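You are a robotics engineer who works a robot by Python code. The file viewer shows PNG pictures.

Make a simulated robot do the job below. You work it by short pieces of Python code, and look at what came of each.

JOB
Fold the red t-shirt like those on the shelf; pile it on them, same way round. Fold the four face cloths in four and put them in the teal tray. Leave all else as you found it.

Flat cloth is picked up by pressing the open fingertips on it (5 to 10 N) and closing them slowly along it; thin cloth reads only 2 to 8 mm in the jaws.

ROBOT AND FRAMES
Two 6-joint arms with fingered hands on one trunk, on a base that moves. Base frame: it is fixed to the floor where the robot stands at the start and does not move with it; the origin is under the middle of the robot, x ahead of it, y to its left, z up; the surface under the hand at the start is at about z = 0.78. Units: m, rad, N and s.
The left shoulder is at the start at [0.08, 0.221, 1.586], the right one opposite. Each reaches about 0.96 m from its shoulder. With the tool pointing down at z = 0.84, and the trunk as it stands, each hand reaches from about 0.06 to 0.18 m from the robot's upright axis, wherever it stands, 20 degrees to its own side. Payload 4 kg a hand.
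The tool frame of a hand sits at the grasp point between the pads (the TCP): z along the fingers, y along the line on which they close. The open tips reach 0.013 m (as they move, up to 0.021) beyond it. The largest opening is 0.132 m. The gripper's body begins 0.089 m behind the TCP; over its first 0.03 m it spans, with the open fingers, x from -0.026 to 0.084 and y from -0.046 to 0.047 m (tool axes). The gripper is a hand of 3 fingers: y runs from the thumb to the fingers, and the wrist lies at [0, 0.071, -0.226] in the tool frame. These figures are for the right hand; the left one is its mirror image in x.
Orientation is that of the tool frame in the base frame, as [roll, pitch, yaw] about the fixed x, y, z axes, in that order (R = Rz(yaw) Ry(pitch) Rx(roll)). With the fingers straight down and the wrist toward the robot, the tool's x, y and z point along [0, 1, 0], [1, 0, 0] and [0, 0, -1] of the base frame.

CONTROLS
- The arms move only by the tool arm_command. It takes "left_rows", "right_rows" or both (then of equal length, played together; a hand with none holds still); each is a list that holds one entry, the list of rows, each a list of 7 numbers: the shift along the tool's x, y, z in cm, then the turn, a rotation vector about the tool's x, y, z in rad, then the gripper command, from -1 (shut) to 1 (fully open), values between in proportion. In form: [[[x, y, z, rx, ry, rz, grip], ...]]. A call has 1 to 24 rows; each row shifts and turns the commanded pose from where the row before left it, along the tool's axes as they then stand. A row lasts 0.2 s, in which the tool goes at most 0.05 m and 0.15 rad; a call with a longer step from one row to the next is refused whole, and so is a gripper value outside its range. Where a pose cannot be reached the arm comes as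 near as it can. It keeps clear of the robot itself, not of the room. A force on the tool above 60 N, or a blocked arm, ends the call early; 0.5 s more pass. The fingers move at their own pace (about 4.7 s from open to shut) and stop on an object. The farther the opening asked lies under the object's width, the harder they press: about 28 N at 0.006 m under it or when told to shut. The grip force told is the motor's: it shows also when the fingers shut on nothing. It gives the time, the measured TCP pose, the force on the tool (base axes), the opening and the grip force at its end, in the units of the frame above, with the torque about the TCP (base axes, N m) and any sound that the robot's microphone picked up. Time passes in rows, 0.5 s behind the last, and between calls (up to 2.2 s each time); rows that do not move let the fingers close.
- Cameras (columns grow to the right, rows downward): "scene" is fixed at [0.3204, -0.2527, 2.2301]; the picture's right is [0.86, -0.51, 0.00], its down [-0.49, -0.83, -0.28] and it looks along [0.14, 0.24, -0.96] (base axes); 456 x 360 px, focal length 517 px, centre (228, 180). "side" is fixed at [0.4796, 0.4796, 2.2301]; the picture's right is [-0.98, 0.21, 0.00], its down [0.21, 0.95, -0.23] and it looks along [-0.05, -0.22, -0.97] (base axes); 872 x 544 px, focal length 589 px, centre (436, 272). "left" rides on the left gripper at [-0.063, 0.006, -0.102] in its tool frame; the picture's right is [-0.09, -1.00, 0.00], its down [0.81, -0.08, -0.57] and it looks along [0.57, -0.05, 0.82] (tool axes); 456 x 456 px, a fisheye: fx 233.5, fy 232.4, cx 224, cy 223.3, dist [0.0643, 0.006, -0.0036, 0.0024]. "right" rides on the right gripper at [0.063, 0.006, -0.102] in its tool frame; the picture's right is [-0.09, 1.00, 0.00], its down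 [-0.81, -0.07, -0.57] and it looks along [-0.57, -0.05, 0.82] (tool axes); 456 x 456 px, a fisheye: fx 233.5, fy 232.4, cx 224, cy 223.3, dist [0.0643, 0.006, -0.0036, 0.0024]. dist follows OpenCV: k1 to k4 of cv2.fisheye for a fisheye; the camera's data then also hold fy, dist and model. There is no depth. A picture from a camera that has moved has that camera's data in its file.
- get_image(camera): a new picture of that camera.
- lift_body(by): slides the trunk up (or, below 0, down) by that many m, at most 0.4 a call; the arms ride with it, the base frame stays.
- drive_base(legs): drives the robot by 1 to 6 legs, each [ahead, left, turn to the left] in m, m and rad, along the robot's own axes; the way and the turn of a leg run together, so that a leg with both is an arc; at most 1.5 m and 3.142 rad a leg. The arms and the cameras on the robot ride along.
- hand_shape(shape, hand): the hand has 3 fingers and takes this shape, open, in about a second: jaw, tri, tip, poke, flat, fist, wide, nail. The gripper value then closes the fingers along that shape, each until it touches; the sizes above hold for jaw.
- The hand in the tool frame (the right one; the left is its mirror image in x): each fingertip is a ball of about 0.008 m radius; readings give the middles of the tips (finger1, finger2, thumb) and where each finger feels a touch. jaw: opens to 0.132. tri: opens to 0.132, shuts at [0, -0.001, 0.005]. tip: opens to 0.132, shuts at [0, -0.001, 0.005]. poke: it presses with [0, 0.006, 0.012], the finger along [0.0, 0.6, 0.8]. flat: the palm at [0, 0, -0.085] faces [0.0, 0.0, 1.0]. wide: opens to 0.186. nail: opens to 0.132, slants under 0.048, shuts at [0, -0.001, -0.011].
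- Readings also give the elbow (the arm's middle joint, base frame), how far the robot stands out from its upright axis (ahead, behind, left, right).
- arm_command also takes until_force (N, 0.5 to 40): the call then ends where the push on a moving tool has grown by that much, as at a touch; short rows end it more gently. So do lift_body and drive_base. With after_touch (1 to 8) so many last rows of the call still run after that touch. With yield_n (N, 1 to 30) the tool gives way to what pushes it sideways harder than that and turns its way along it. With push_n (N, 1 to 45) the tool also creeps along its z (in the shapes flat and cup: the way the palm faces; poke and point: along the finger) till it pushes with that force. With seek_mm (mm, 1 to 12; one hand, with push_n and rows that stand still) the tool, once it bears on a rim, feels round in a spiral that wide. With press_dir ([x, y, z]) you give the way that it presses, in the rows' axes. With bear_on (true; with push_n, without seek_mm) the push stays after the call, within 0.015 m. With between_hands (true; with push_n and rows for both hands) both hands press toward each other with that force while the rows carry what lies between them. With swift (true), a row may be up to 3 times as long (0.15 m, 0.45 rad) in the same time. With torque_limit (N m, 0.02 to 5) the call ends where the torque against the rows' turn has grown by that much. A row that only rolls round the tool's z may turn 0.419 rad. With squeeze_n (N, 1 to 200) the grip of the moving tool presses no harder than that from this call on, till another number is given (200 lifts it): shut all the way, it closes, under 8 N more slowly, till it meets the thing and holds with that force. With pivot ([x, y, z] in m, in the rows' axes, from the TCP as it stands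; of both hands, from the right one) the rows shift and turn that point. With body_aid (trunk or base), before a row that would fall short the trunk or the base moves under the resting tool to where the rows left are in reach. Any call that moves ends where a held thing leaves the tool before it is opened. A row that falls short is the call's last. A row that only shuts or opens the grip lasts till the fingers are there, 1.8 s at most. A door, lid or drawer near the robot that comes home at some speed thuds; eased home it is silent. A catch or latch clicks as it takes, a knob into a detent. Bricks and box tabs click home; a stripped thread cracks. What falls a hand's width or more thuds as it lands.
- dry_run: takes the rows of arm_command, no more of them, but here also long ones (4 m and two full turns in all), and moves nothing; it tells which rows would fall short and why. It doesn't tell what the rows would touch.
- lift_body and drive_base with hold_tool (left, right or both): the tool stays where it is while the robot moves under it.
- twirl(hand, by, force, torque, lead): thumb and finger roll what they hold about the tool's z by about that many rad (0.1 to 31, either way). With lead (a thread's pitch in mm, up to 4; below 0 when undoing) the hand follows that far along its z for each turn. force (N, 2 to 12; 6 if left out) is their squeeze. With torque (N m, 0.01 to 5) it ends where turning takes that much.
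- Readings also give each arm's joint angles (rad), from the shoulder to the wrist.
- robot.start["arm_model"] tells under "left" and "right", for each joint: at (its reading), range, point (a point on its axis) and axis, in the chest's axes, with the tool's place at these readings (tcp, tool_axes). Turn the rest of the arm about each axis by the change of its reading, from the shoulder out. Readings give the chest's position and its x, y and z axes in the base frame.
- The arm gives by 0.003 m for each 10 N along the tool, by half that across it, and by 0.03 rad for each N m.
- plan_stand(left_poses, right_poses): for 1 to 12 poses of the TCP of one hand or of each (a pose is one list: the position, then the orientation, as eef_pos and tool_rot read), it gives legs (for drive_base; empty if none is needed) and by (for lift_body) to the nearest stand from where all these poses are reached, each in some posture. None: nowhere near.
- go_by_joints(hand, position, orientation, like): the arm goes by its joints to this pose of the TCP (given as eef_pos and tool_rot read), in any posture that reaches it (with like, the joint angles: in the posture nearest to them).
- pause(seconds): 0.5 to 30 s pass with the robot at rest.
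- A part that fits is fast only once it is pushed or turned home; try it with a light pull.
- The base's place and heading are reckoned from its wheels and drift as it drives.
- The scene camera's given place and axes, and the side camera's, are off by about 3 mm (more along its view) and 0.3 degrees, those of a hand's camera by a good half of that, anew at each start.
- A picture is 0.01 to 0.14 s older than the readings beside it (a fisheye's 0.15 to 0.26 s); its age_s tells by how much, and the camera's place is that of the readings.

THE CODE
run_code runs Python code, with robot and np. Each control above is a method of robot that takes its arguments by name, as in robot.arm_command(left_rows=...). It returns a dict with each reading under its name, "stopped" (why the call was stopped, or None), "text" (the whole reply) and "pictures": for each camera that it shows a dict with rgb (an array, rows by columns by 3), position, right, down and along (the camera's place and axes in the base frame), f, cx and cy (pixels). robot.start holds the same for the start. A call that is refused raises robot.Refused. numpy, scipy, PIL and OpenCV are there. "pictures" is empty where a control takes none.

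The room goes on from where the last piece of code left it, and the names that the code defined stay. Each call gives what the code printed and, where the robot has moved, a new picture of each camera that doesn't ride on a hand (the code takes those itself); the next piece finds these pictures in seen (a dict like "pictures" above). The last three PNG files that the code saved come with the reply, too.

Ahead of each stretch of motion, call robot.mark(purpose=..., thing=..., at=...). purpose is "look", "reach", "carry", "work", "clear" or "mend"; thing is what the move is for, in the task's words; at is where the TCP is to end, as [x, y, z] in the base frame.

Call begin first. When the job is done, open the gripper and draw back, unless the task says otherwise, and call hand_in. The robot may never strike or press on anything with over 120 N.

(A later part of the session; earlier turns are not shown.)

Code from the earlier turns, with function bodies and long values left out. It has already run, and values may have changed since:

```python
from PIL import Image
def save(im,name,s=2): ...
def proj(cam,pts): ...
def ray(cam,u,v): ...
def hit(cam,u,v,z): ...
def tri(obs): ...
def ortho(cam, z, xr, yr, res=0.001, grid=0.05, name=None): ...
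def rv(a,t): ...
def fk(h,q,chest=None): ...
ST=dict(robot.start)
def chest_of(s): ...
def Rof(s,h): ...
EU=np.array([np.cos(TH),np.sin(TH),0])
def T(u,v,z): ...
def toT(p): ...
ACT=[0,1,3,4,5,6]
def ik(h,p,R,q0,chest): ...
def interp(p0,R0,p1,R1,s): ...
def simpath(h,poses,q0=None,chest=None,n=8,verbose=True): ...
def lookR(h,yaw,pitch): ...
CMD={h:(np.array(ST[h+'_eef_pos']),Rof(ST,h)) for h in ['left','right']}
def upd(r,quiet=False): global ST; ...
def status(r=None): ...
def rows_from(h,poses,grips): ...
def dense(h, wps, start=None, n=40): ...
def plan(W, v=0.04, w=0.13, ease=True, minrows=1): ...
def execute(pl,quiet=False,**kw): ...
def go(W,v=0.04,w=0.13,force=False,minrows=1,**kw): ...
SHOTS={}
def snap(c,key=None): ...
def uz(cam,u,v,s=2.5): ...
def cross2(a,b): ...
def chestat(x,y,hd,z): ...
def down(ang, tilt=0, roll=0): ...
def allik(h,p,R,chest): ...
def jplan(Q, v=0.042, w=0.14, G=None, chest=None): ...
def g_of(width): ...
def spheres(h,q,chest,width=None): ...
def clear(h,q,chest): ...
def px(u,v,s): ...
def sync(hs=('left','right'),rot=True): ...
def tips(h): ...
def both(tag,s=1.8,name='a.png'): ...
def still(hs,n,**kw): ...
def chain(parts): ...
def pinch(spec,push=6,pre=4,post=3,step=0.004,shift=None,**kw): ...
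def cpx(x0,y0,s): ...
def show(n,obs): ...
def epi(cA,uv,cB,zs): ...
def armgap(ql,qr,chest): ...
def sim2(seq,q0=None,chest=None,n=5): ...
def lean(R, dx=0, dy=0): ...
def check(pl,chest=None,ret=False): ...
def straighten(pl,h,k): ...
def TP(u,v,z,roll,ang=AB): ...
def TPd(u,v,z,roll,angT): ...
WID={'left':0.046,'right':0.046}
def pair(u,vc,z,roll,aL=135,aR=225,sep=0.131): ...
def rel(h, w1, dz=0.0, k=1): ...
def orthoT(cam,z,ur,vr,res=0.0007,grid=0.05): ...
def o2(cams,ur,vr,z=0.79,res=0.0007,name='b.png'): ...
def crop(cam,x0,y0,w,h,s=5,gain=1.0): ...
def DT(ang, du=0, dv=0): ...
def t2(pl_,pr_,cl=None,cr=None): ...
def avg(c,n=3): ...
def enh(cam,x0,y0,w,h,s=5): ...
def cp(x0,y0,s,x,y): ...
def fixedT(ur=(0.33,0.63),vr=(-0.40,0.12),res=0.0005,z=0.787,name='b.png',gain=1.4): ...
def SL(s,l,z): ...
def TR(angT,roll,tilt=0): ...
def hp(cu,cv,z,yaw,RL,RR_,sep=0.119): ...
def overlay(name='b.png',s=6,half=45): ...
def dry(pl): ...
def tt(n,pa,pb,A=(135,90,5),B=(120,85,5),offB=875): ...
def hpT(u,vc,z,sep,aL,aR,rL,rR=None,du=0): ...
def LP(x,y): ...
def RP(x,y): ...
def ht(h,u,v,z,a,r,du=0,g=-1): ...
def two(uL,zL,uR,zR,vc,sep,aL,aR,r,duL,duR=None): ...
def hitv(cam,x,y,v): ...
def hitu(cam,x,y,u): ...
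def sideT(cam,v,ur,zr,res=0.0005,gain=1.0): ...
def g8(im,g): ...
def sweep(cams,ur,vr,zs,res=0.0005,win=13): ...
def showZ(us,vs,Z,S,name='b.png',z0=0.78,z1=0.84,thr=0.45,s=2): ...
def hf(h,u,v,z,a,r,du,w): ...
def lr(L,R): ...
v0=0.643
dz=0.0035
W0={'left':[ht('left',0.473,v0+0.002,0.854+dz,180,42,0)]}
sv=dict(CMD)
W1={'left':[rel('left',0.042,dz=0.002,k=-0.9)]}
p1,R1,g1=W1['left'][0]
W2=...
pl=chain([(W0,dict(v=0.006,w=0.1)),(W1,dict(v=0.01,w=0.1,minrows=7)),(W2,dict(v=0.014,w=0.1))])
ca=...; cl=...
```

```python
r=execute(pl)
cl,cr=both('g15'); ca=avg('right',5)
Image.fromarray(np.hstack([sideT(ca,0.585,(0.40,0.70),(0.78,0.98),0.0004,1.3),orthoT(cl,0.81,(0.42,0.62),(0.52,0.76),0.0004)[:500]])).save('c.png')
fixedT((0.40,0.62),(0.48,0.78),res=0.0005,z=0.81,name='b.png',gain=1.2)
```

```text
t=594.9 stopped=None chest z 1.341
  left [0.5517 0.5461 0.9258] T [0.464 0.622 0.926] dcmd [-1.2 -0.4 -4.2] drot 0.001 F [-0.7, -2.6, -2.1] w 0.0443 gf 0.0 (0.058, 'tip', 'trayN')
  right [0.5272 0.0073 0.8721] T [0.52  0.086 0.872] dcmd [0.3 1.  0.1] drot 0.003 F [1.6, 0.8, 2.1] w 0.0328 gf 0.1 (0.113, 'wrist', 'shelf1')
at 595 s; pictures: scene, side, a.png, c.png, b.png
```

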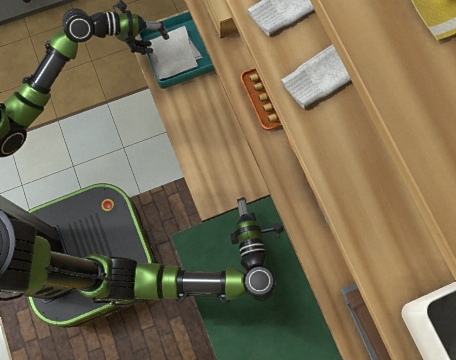

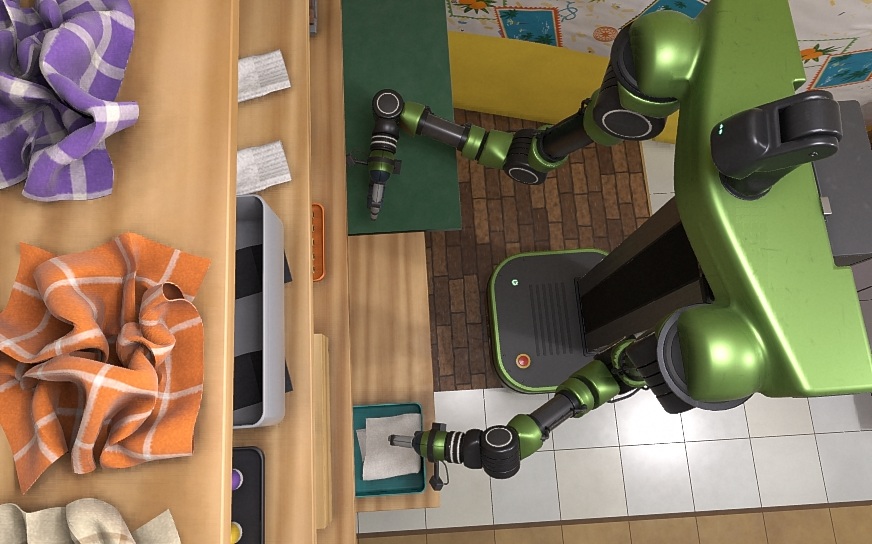

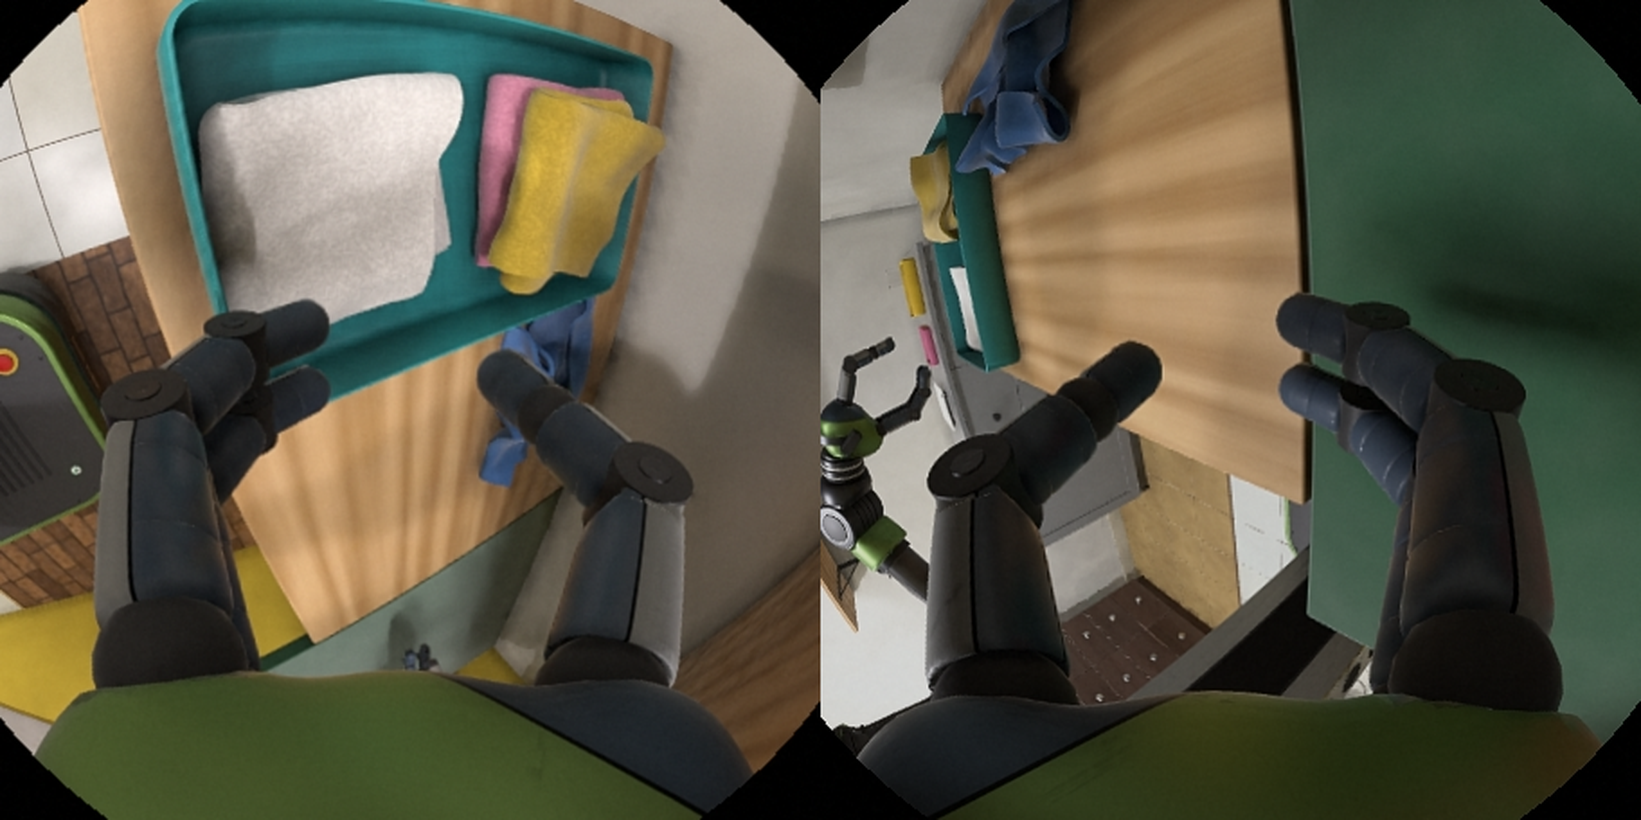

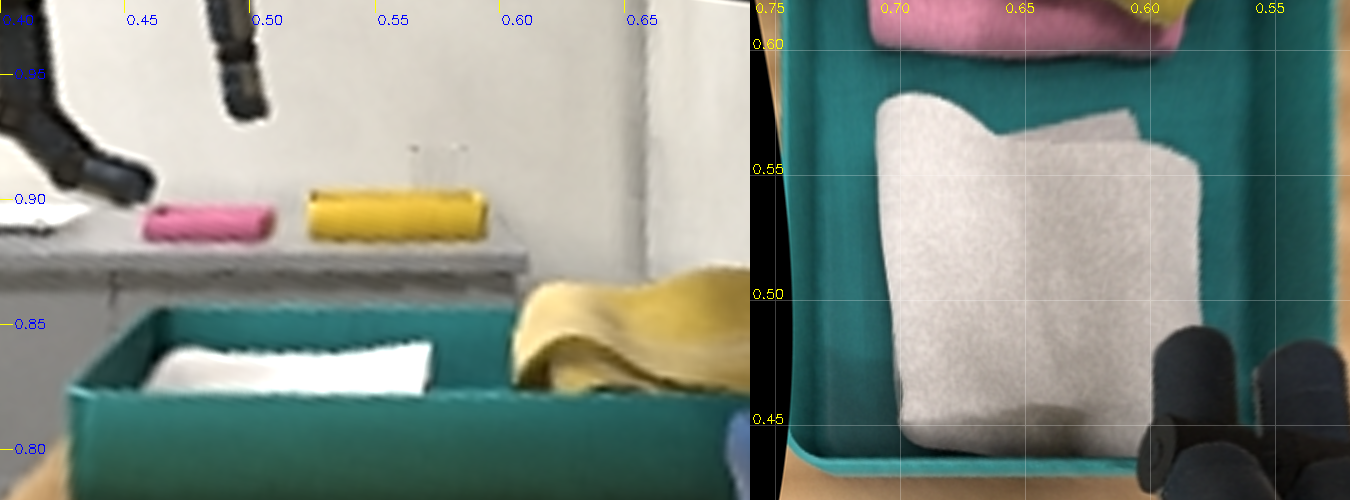

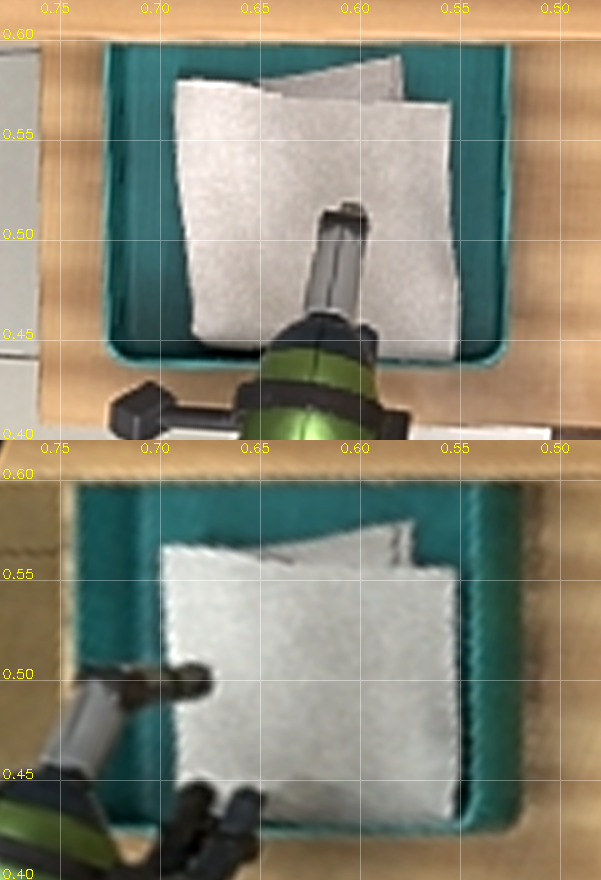

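```python
sync()
Image.fromarray(np.vstack([crop(SHOTS['Lg7'],60,0,290,170,5,2.0),np.hstack([crop(SHOTS['Rg7'],0,0,190,170,5,2.0),crop(ca,55,0,100,170,5,1.8)])])).save('a.png')
Image.fromarray(g8(np.vstack([orthoT(SHOTS[k],0.79,(0.62,0.88),(0.24,0.58),0.0004) for k in ['Lg7','Rg7']]),1.9)).save('b.png')
```

```text
at 595 s; pictures: a.png, b.png
```

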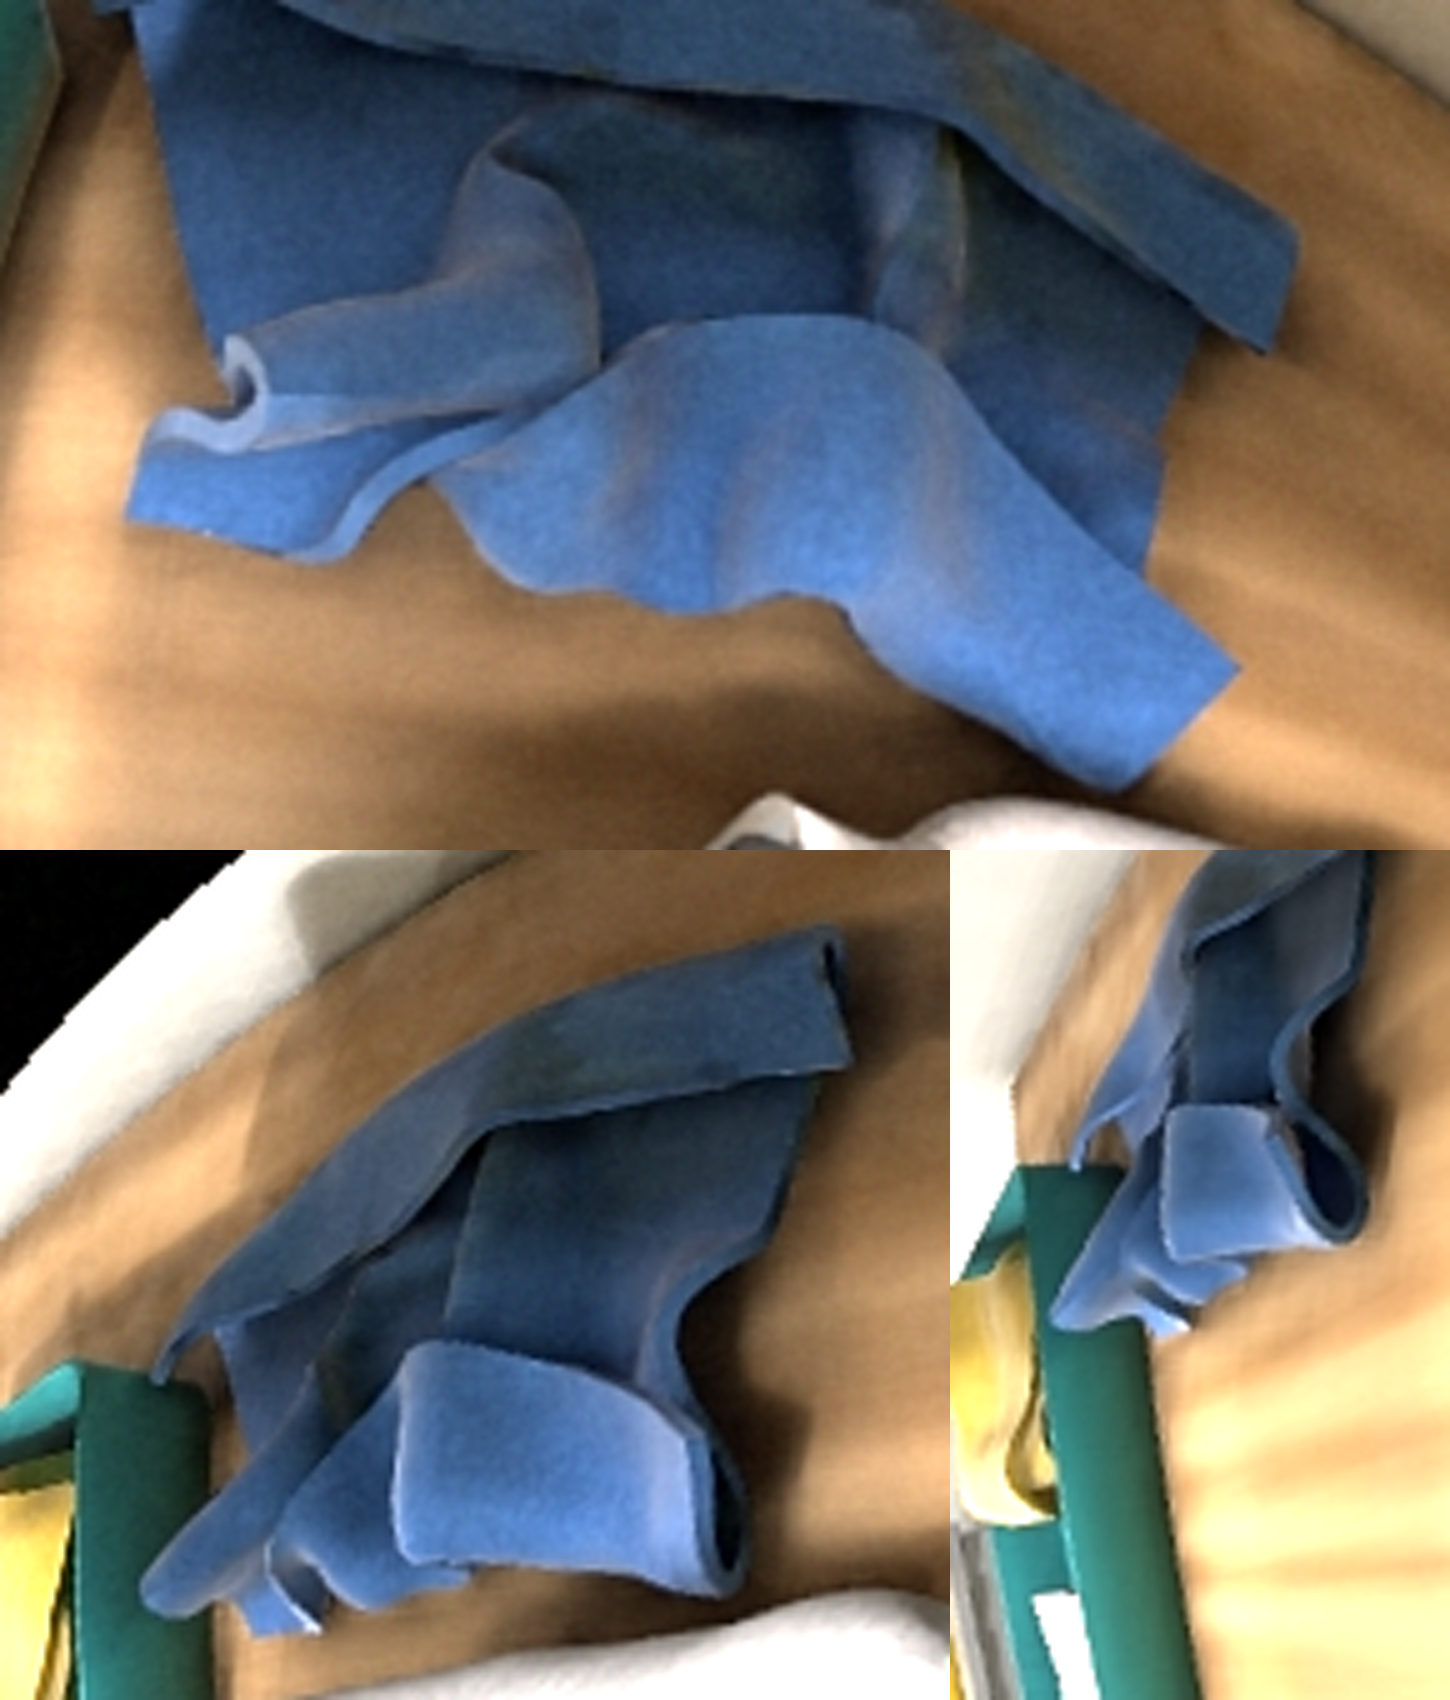

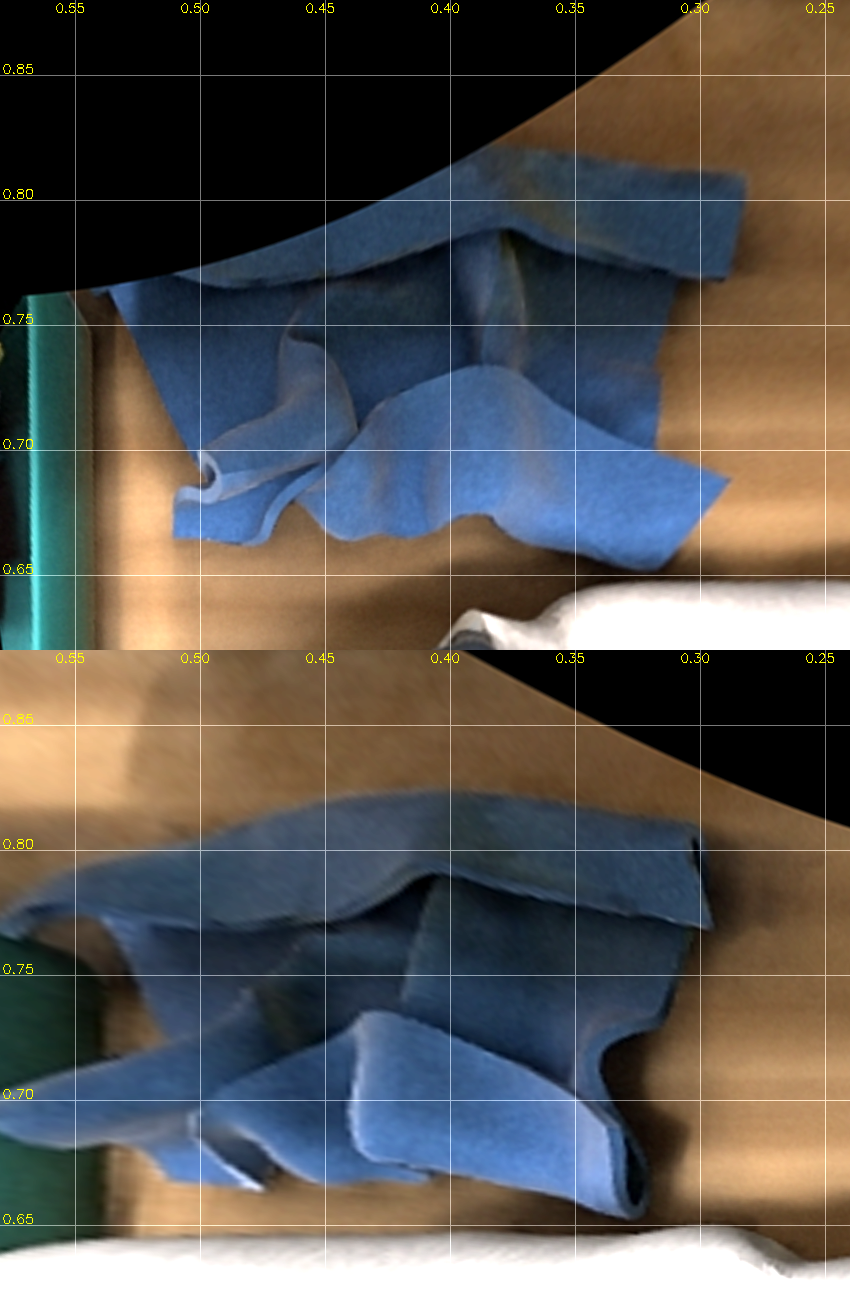

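```python
ch=chest_of(ST)
for h,v in [('right',0.335),('left',0.505)]:
    q0=np.array(ST[h+'_joint angles'])
    for r_ in (25,35,45):
        out=[]
        for a in ([180,190,200,210,220] if h=='right' else [180,170,160]):
            p,R,g=hf(h,0.785,v,0.80,a,r_,0,0.05)
            # walk there
            q=q0.copy()
            for s in np.linspace(0.1,1,10):
                pp,RR_=interp(CMD[h][0],CMD[h][1],p,R,s); q,e,m=ik(h,pp,RR_,q,ch)
            out.append('%d: e%.3f m%.2f c%.3f %s'%(a,e,m,clear(h,q,ch)[0],clear(h,q,ch)[1]))
        print(h,r_,out, np.round(q[ACT],2))
```

```text
right 25 ['180: e0.034 m0.18 c0.051 fore', '190: e0.029 m0.18 c0.049 fore', '200: e0.027 m0.18 c0.047 fore', '210: e0.029 m0.18 c0.044 fore', '220: e0.035 m0.18 c0.040 fore'] [-0.26  0.98  0.21  1.39 -0.37  1.57]
right 35 ['180: e0.022 m0.18 c0.065 tip', '190: e0.015 m0.18 c0.061 tip', '200: e0.014 m0.00 c0.061 tip', '210: e0.016 m0.18 c0.066 tip', '220: e0.024 m0.18 c0.063 fore'] [-0.24  0.94  0.21  1.88 -0.43  1.11]
right 45 ['180: e0.018 m0.18 c0.066 tip', '190: e0.056 m0.00 c0.063 tip', '200: e0.017 m0.00 c0.062 tip', '210: e0.011 m0.18 c0.066 tip', '220: e0.020 m0.18 c0.075 tip'] [-0.22  0.89  0.21  2.21 -0.57  0.79]
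left 25 ['180: e0.002 m0.00 c0.016 fing', '170: e0.000 m0.36 c0.011 fing', '160: e0.003 m0.18 c0.006 fing'] [ 0.04  0.97  0.21  1.38 -0.37  1.6 ]
left 35 ['180: e0.004 m0.00 c0.013 fing', '170: e0.000 m0.60 c0.009 fing', '160: e0.000 m0.49 c0.002 fing'] [ 0.06  0.77  0.53  1.55 -0.41  1.47]
left 45 ['180: e0.001 m0.00 c0.016 fing', '170: e0.000 m0.65 c0.008 fing', '160: e0.000 m0.54 c0.000 fing'] [ 0.08  0.69  0.58  1.98 -0.49  1.07]
at 595 s; pictures: none, as the robot has not moved
```

```python
WID['left']=0.06; WID['right']=0.045
W={'left':[ht('left',0.55,0.55,0.91,170,36,0,g_of(0.055)),ht('left',0.655,0.497,0.885,166,38,0,g_of(0.06))],
   'right':[ht('right',0.58,0.19,0.878,250,34,-8,g_of(0.04)),ht('right',0.655,0.295,0.878,232,24,-6,g_of(0.045))]}
robot.mark(purpose='reach',thing='blue face cloth',at=[float(x) for x in T(0.675,0.49,0.81)])
pl=plan(W,v=0.032,w=0.11); ok=check(pl)
if ok and dry(pl):
    r=execute(pl)
    cl,cr=both('b10'); BL1=avg('left',8); BR1=avg('right',8)
    Image.fromarray(g8(np.vstack([orthoT(c,0.79,(0.62,0.86),(0.24,0.58),0.0004) for c in [BL1,BR1]]),1.7)).save('b.png')
```

```text
check left 9 rows err 0.0000 marg 0.38 jump 0.10 (0.024, 'tip', 'trayR') [ 0.05  0.16  1.64  0.62 -0.54  2.52] max row 2.9 cm 0.019
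check right 9 rows err 0.0000 marg 0.24 jump 0.13 (0.037, 'wrist', 'shelf1') [-0.18  0.38  1.41  0.83 -0.9   2.16] max row 3.1 cm 0.089
  arm gap (0.139, 'fing', 'fing')
dry: ['every row is in reach']
t=597.8 stopped=None chest z 1.341
  left [0.7215 0.3938 0.8854] T [0.655 0.497 0.885] dcmd [-0.5  0.3  0.4] drot 0.002 F [-1.3, -3.1, -1.3] w 0.059 gf 0.0 (0.031, 'tip', 'trayR')
  right [0.6913 0.194  0.8778] T [0.655 0.295 0.878] dcmd [-0.4  0.3 -0.2] drot 0.007 F [1.0, 0.9, 0.8] w 0.0432 gf 0.1 (0.037, 'wrist', 'shelf1')
at 598 s; pictures: scene, side, a.png, b.png
```

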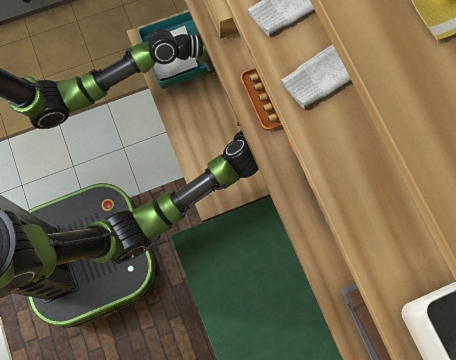

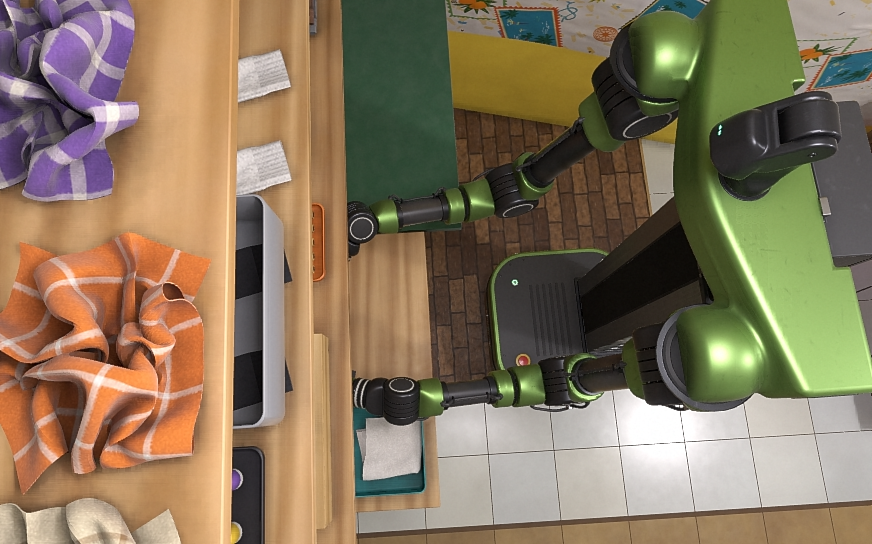

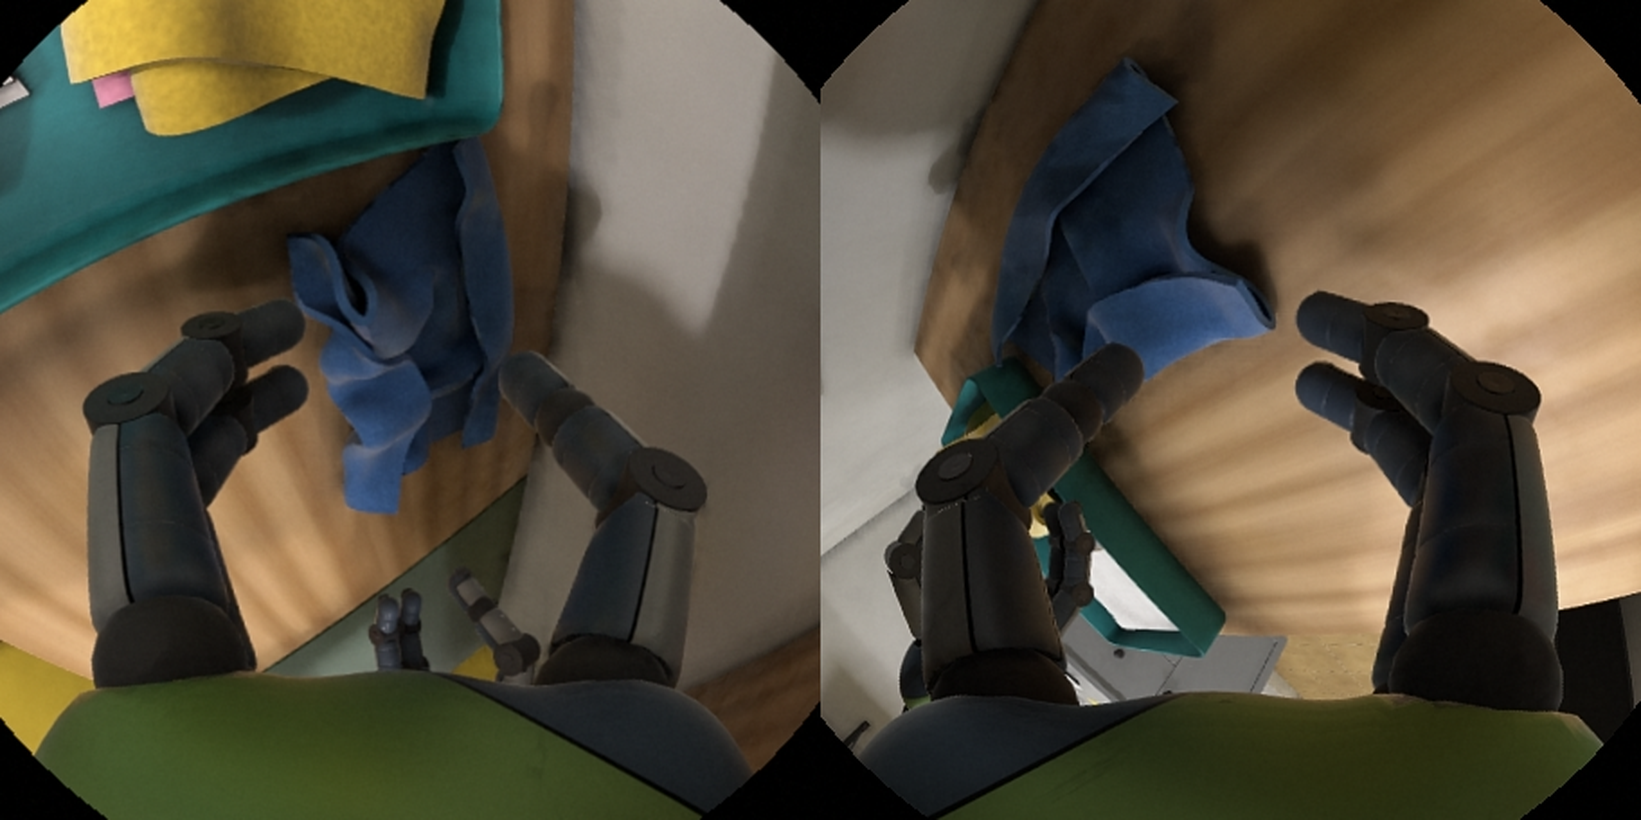

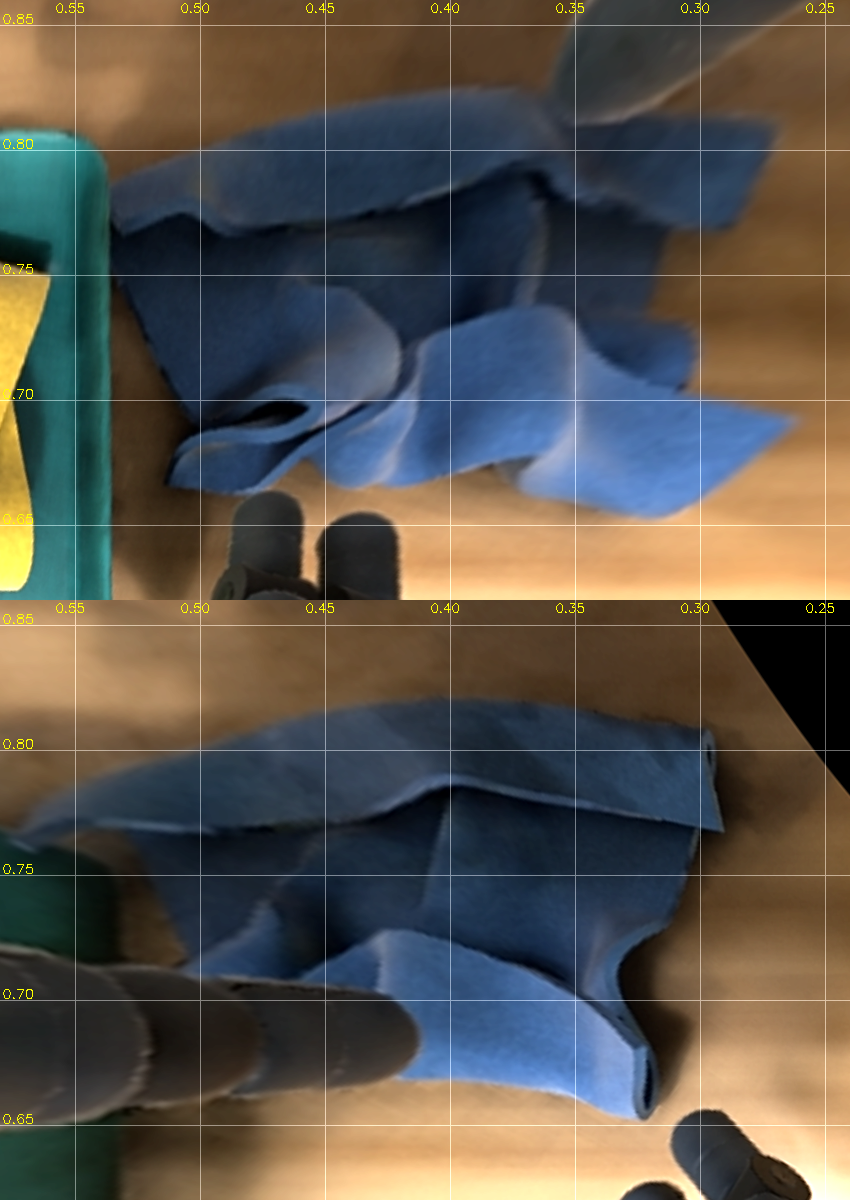

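```python
def fromo(cam,u,v,z=0.79): 
    x=proj(cam,T(u,v,z)); return (cam,float(x[0]),float(x[1]))
pts={'flap corner':[(BL1,0.691,0.262),(BR1,0.683,0.326),(SHOTS['Lg7'],0.688,0.288),(SHOTS['Rg7'],0.685,0.338)],
     'crest':[(BL1,0.736,0.362),(BR1,0.728,0.425),(SHOTS['Lg7'],0.733,0.385),(SHOTS['Rg7'],0.735,0.432)],
     'NL corner':[(BL1,0.667,0.513),(SHOTS['Lg7'],0.665,0.511)],
     'loop top':[(BL1,0.697,0.455),(SHOTS['Lg7'],0.692,0.493),(SHOTS['Rg7'],0.69,0.585)]}
for n,o in pts.items():
    X,e=tri([fromo(*a) for a in o]); print(n,np.round(toT(X),4),[list(a) for a in e])
us,vs,Z,S=sweep([BR1,SHOTS['Rg7']],(0.64,0.78),(0.28,0.44),np.arange(0.778,0.845,0.001),win=17)
showZ(us,vs,Z,S,name='b.png',s=3,thr=0.4)
us,vs,Z,S=sweep([BL1,SHOTS['Lg7']],(0.64,0.78),(0.30,0.53),np.arange(0.778,0.845,0.001),win=17)
showZ(us,vs,Z,S,name='c.png',s=3,thr=0.4)
Image.fromarray(np.hstack([crop(BL1,150,110,110,190,5,2.4),crop(BR1,120,70,150,190,5,2.2)])).save('a.png')
```

```text
flap corner [0.6773 0.3121 0.8179] [[np.float64(0.3), np.float64(-0.0)], [np.float64(0.0), np.float64(5.2)], [np.float64(-0.2), np.float64(-0.6)], [np.float64(2.6), np.float64(-2.7)]]
crest [0.7172 0.3948 0.8172] [[np.float64(1.5), np.float64(-0.5)], [np.float64(0.5), np.float64(1.6)], [np.float64(0.5), np.float64(-1.0)], [np.float64(1.4), np.float64(0.7)]]
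NL corner [0.667  0.5119 0.7871] [[np.float64(-1.2), np.float64(0.5)], [np.float64(0.0), np.float64(-1.3)]]
loop top [0.6717 0.4866 0.8379] [[np.float64(1.0), np.float64(1.2)], [np.float64(-1.9), np.float64(-0.1)], [np.float64(0.7), np.float64(-0.0)]]
at 598 s; pictures: b.png, c.png, a.png
```

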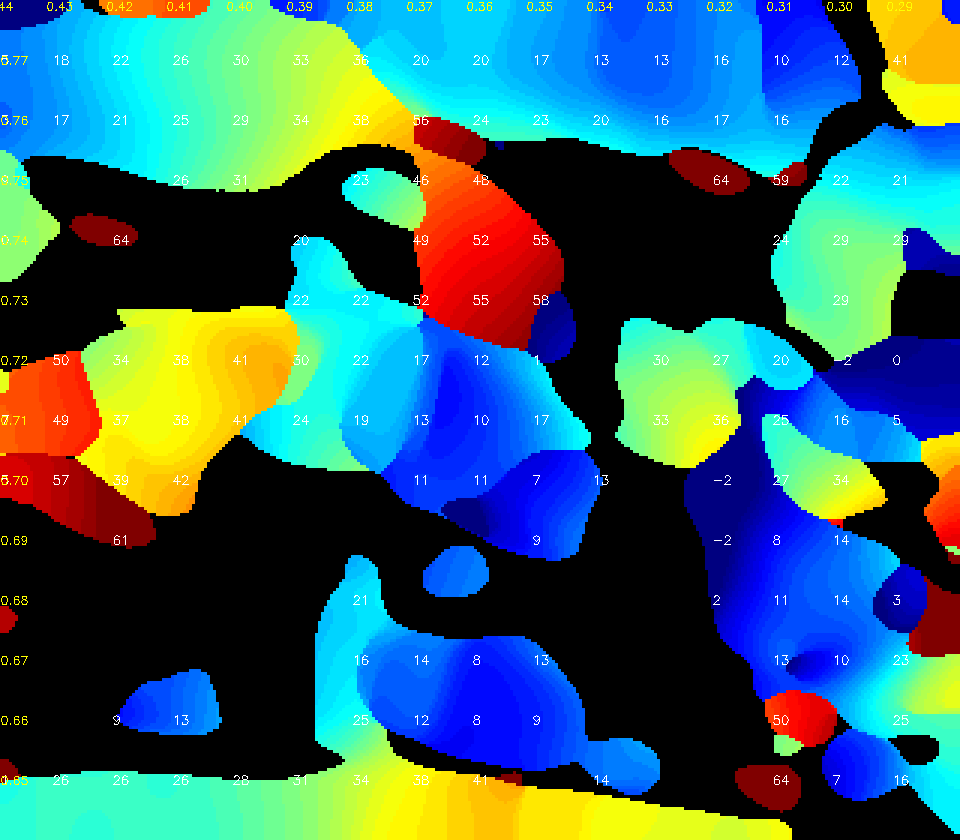

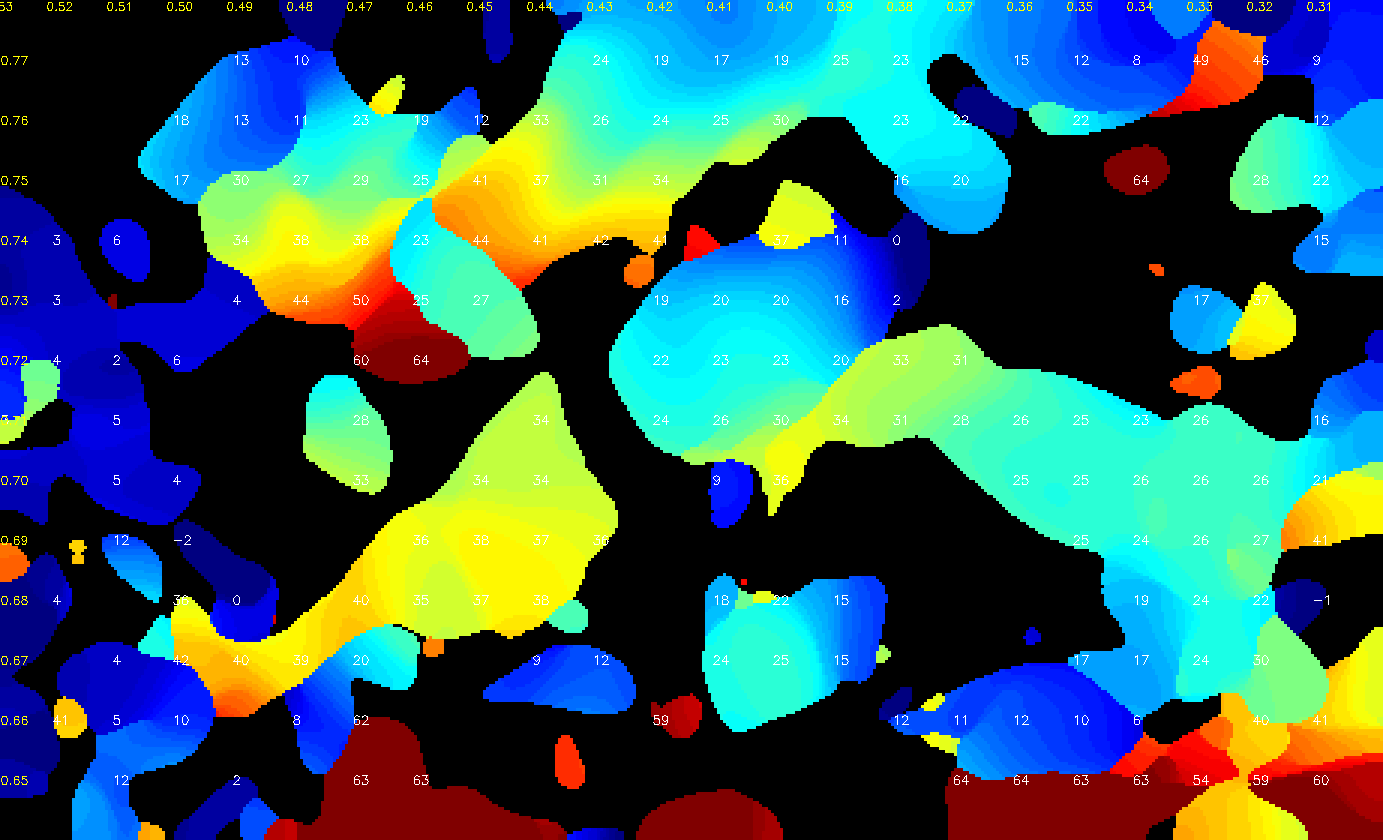

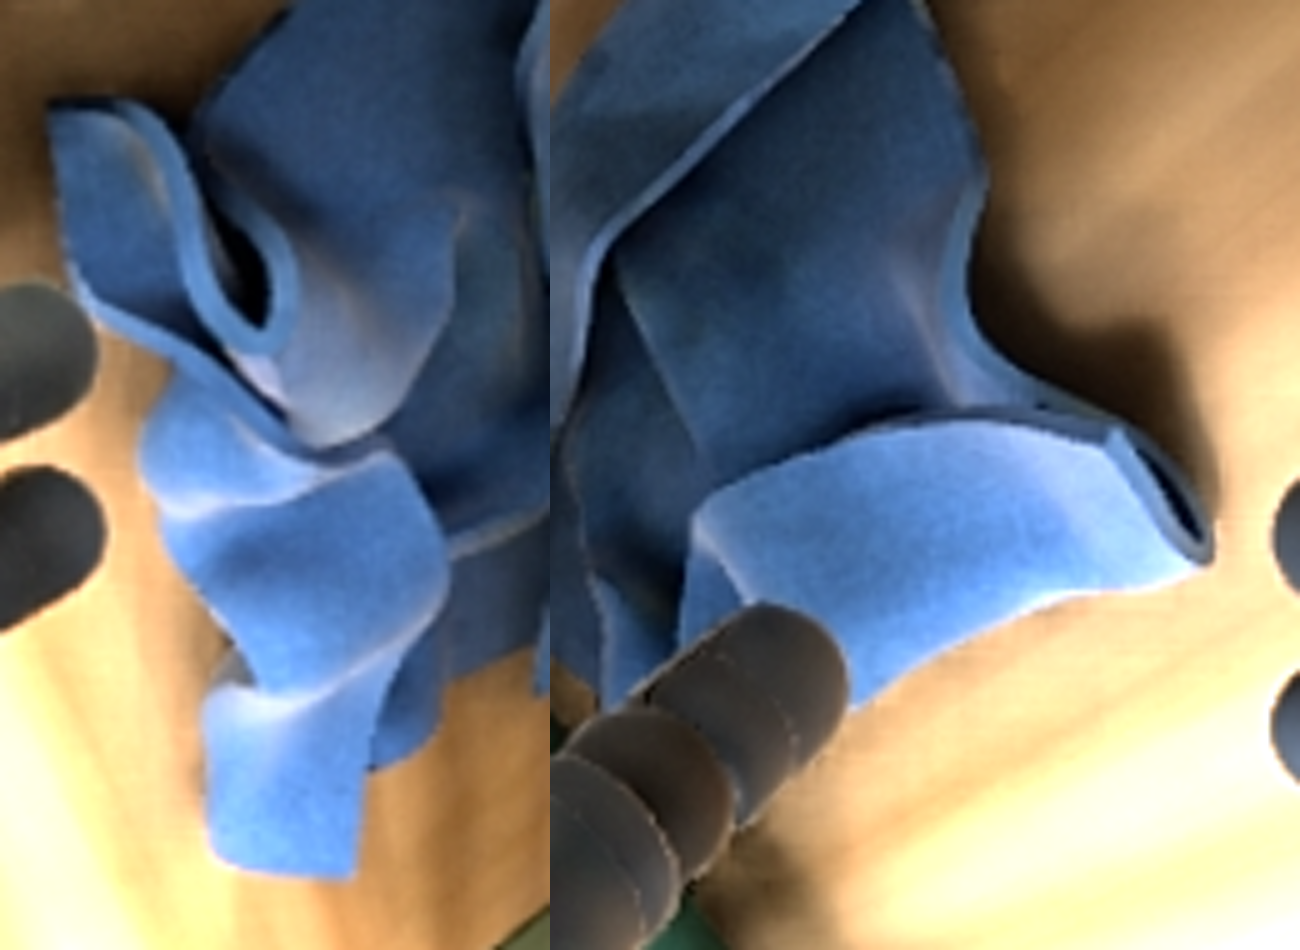

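```python
def curve3(camA,ptsA,camB,ptsB):
    B=np.array(ptsB,float); Bd=np.vstack([np.linspace(B[i],B[i+1],30) for i in range(len(B)-1)])
    out=[]
    for a in ptsA:
        best=None
        for b in Bd:
            X,e=tri([(camA,*a),(camB,*b)]); s=np.abs(proj(camA,X)-a).sum()+np.abs(proj(camB,X)-b).sum()
            if best is None or s<best[0]: best=(s,X)
        out.append(toT(best[1])); print(np.round(toT(best[1]),4),'%.1f'%best[0])
    return np.array(out)
Rp=[(120+(x-550)/5,70+y/5) for x,y in [(1115,432),(1050,418),(980,410),(900,422),(820,448),(740,480),(700,510)]]
Lp=[(150+x/5,110+y/5) for x,y in [(352,878),(360,810),(372,740),(395,670),(430,625),(447,580),(440,530),(420,485)]]
curve3(BR1,Rp,BL1,Lp)
print('arch'); 
Rp=[(120+(x-550)/5,70+y/5) for x,y in [(975,190),(960,240),(958,300),(975,345),(1020,385)]]
Lp=[(150+x/5,110+y/5) for x,y in [(447,670),(440,720),(420,750),(395,762),(372,768)]]
curve3(BR1,Rp,BL1,Lp)
print(toT(np.array(BL1['position'])),toT(np.array(BR1['position'])))
```

```text
[0.6786 0.3076 0.8163] 0.8
[0.687  0.319  0.8105] 0.1
[0.6966 0.3331 0.8048] 0.2
[0.7051 0.3496 0.8036] 0.1
[0.7114 0.3657 0.8072] 0.1
[0.7171 0.3825 0.8128] 0.1
[0.7189 0.396  0.8138] 0.0
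arch
[0.728  0.3137 0.7948] 0.1
[0.7219 0.3192 0.7997] 0.1
[0.7131 0.3232 0.8051] 0.1
[0.7053 0.3256 0.8055] 0.1
[0.6971 0.3255 0.8025] 3.8
[0.60356684 0.57390737 0.9628    ] [0.66609147 0.21866278 0.9709    ]
at 598 s; pictures: none, as the robot has not moved
```

```python
def hn(h,u,v,z,a,r,du,w):
    # pose from the wanted place of the fingertip nearer to me
    p,R,g=hf(h,u,v,z,a,r,du,w); x=R[:,0]*(1 if R[:,0]@EU>0 else -1)
    return (p+x*0.012,R,g)
W={'left':[hf('left',0.645,0.498,0.822,166,38,0,0.06),hf('left',0.667,0.494,0.803,166,38,0,0.06),hf('left',0.675,0.493,0.798,166,38,0,0.06),hf('left',0.675,0.493,0.7915,166,38,0,0.06)],
   'right':[hn('right',0.69,0.31,0.845,250,25,-16,0.048),hn('right',0.716,0.333,0.828,260,26,-22,0.05),hn('right',0.717,0.335,0.812,260,26,-22,0.05),hn('right',0.716,0.335,0.801,260,26,-22,0.05)]}
WID['left']=0.06; WID['right']=0.05
pl=chain([({h:W[h][:2] for h in W},dict(v=0.02,w=0.11)),({h:W[h][2:] for h in W},dict(v=0.008))])
ok=check(pl); dry(pl)
```

```text
check left 12 rows err 0.0000 marg 0.49 jump 0.07 (0.017, 'fing', 'trayR') [ 0.02  0.29  1.28  0.93 -0.35  2.18] max row 1.3 cm 0.000
check right 12 rows err 0.0000 marg 0.46 jump 0.17 (0.04, 'wrist', 'shelf1') [-0.19  0.79  0.5   1.36 -0.99  1.04] max row 1.7 cm 0.095
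  arm gap (0.055, 'tip', 'tip')
dry: ['every row is in reach']
at 598 s; pictures: scene, side
```

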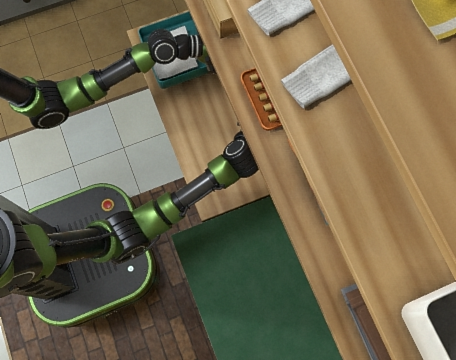

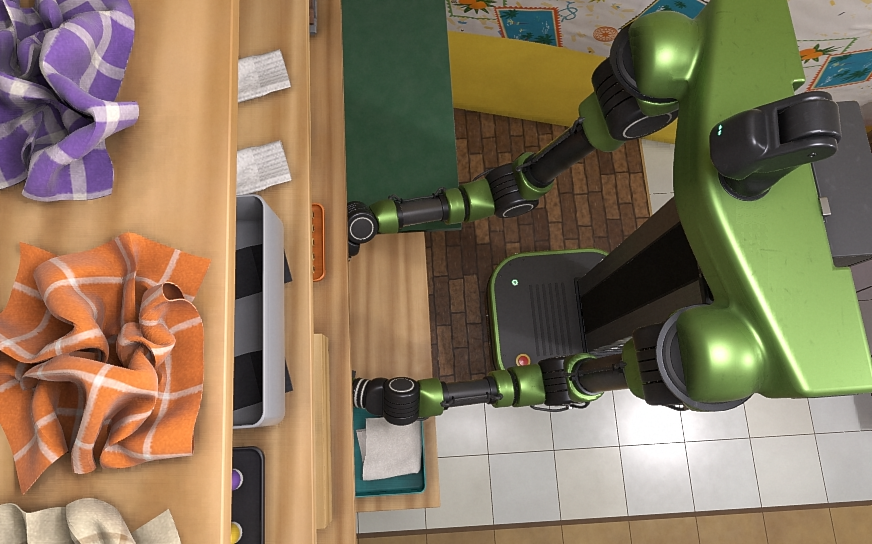

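```python
r=execute(pl)
print(np.round(toT(tips('left')),4),np.round(toT(tips('right')),4))
cl,cr=both('b11')
Image.fromarray(np.hstack([crop(avg('left',4),90,100,200,190,4,2.2),crop(avg('right',4),160,100,200,190,4,2.2)])).save('b.png')
```

```text
t=601.5 stopped=None chest z 1.341
  left [0.7658 0.3766 0.8194] T [0.701 0.487 0.819] dcmd [-0.3  0.5  0.8] drot 0.003 F [-0.4, -3.9, 1.9] w 0.059 gf 0.1 (0.017, 'fing', 'trayR')
  right [0.7694 0.2482 0.8247] T [0.724 0.36  0.825] dcmd [-0.7  0.5  0.1] drot 0.008 F [1.3, 1.2, 0.7] w 0.0482 gf 0.1 (0.093, 'fore', 'shelf1')
[[0.6778 0.5049 0.7927]
 [0.6718 0.4815 0.7926]
 [0.7336 0.4793 0.8404]] [[0.7383 0.3329 0.8091]
 [0.7154 0.3357 0.8001]
 [0.7249 0.3927 0.8381]]
at 602 s; pictures: scene, side, a.png, b.png
```

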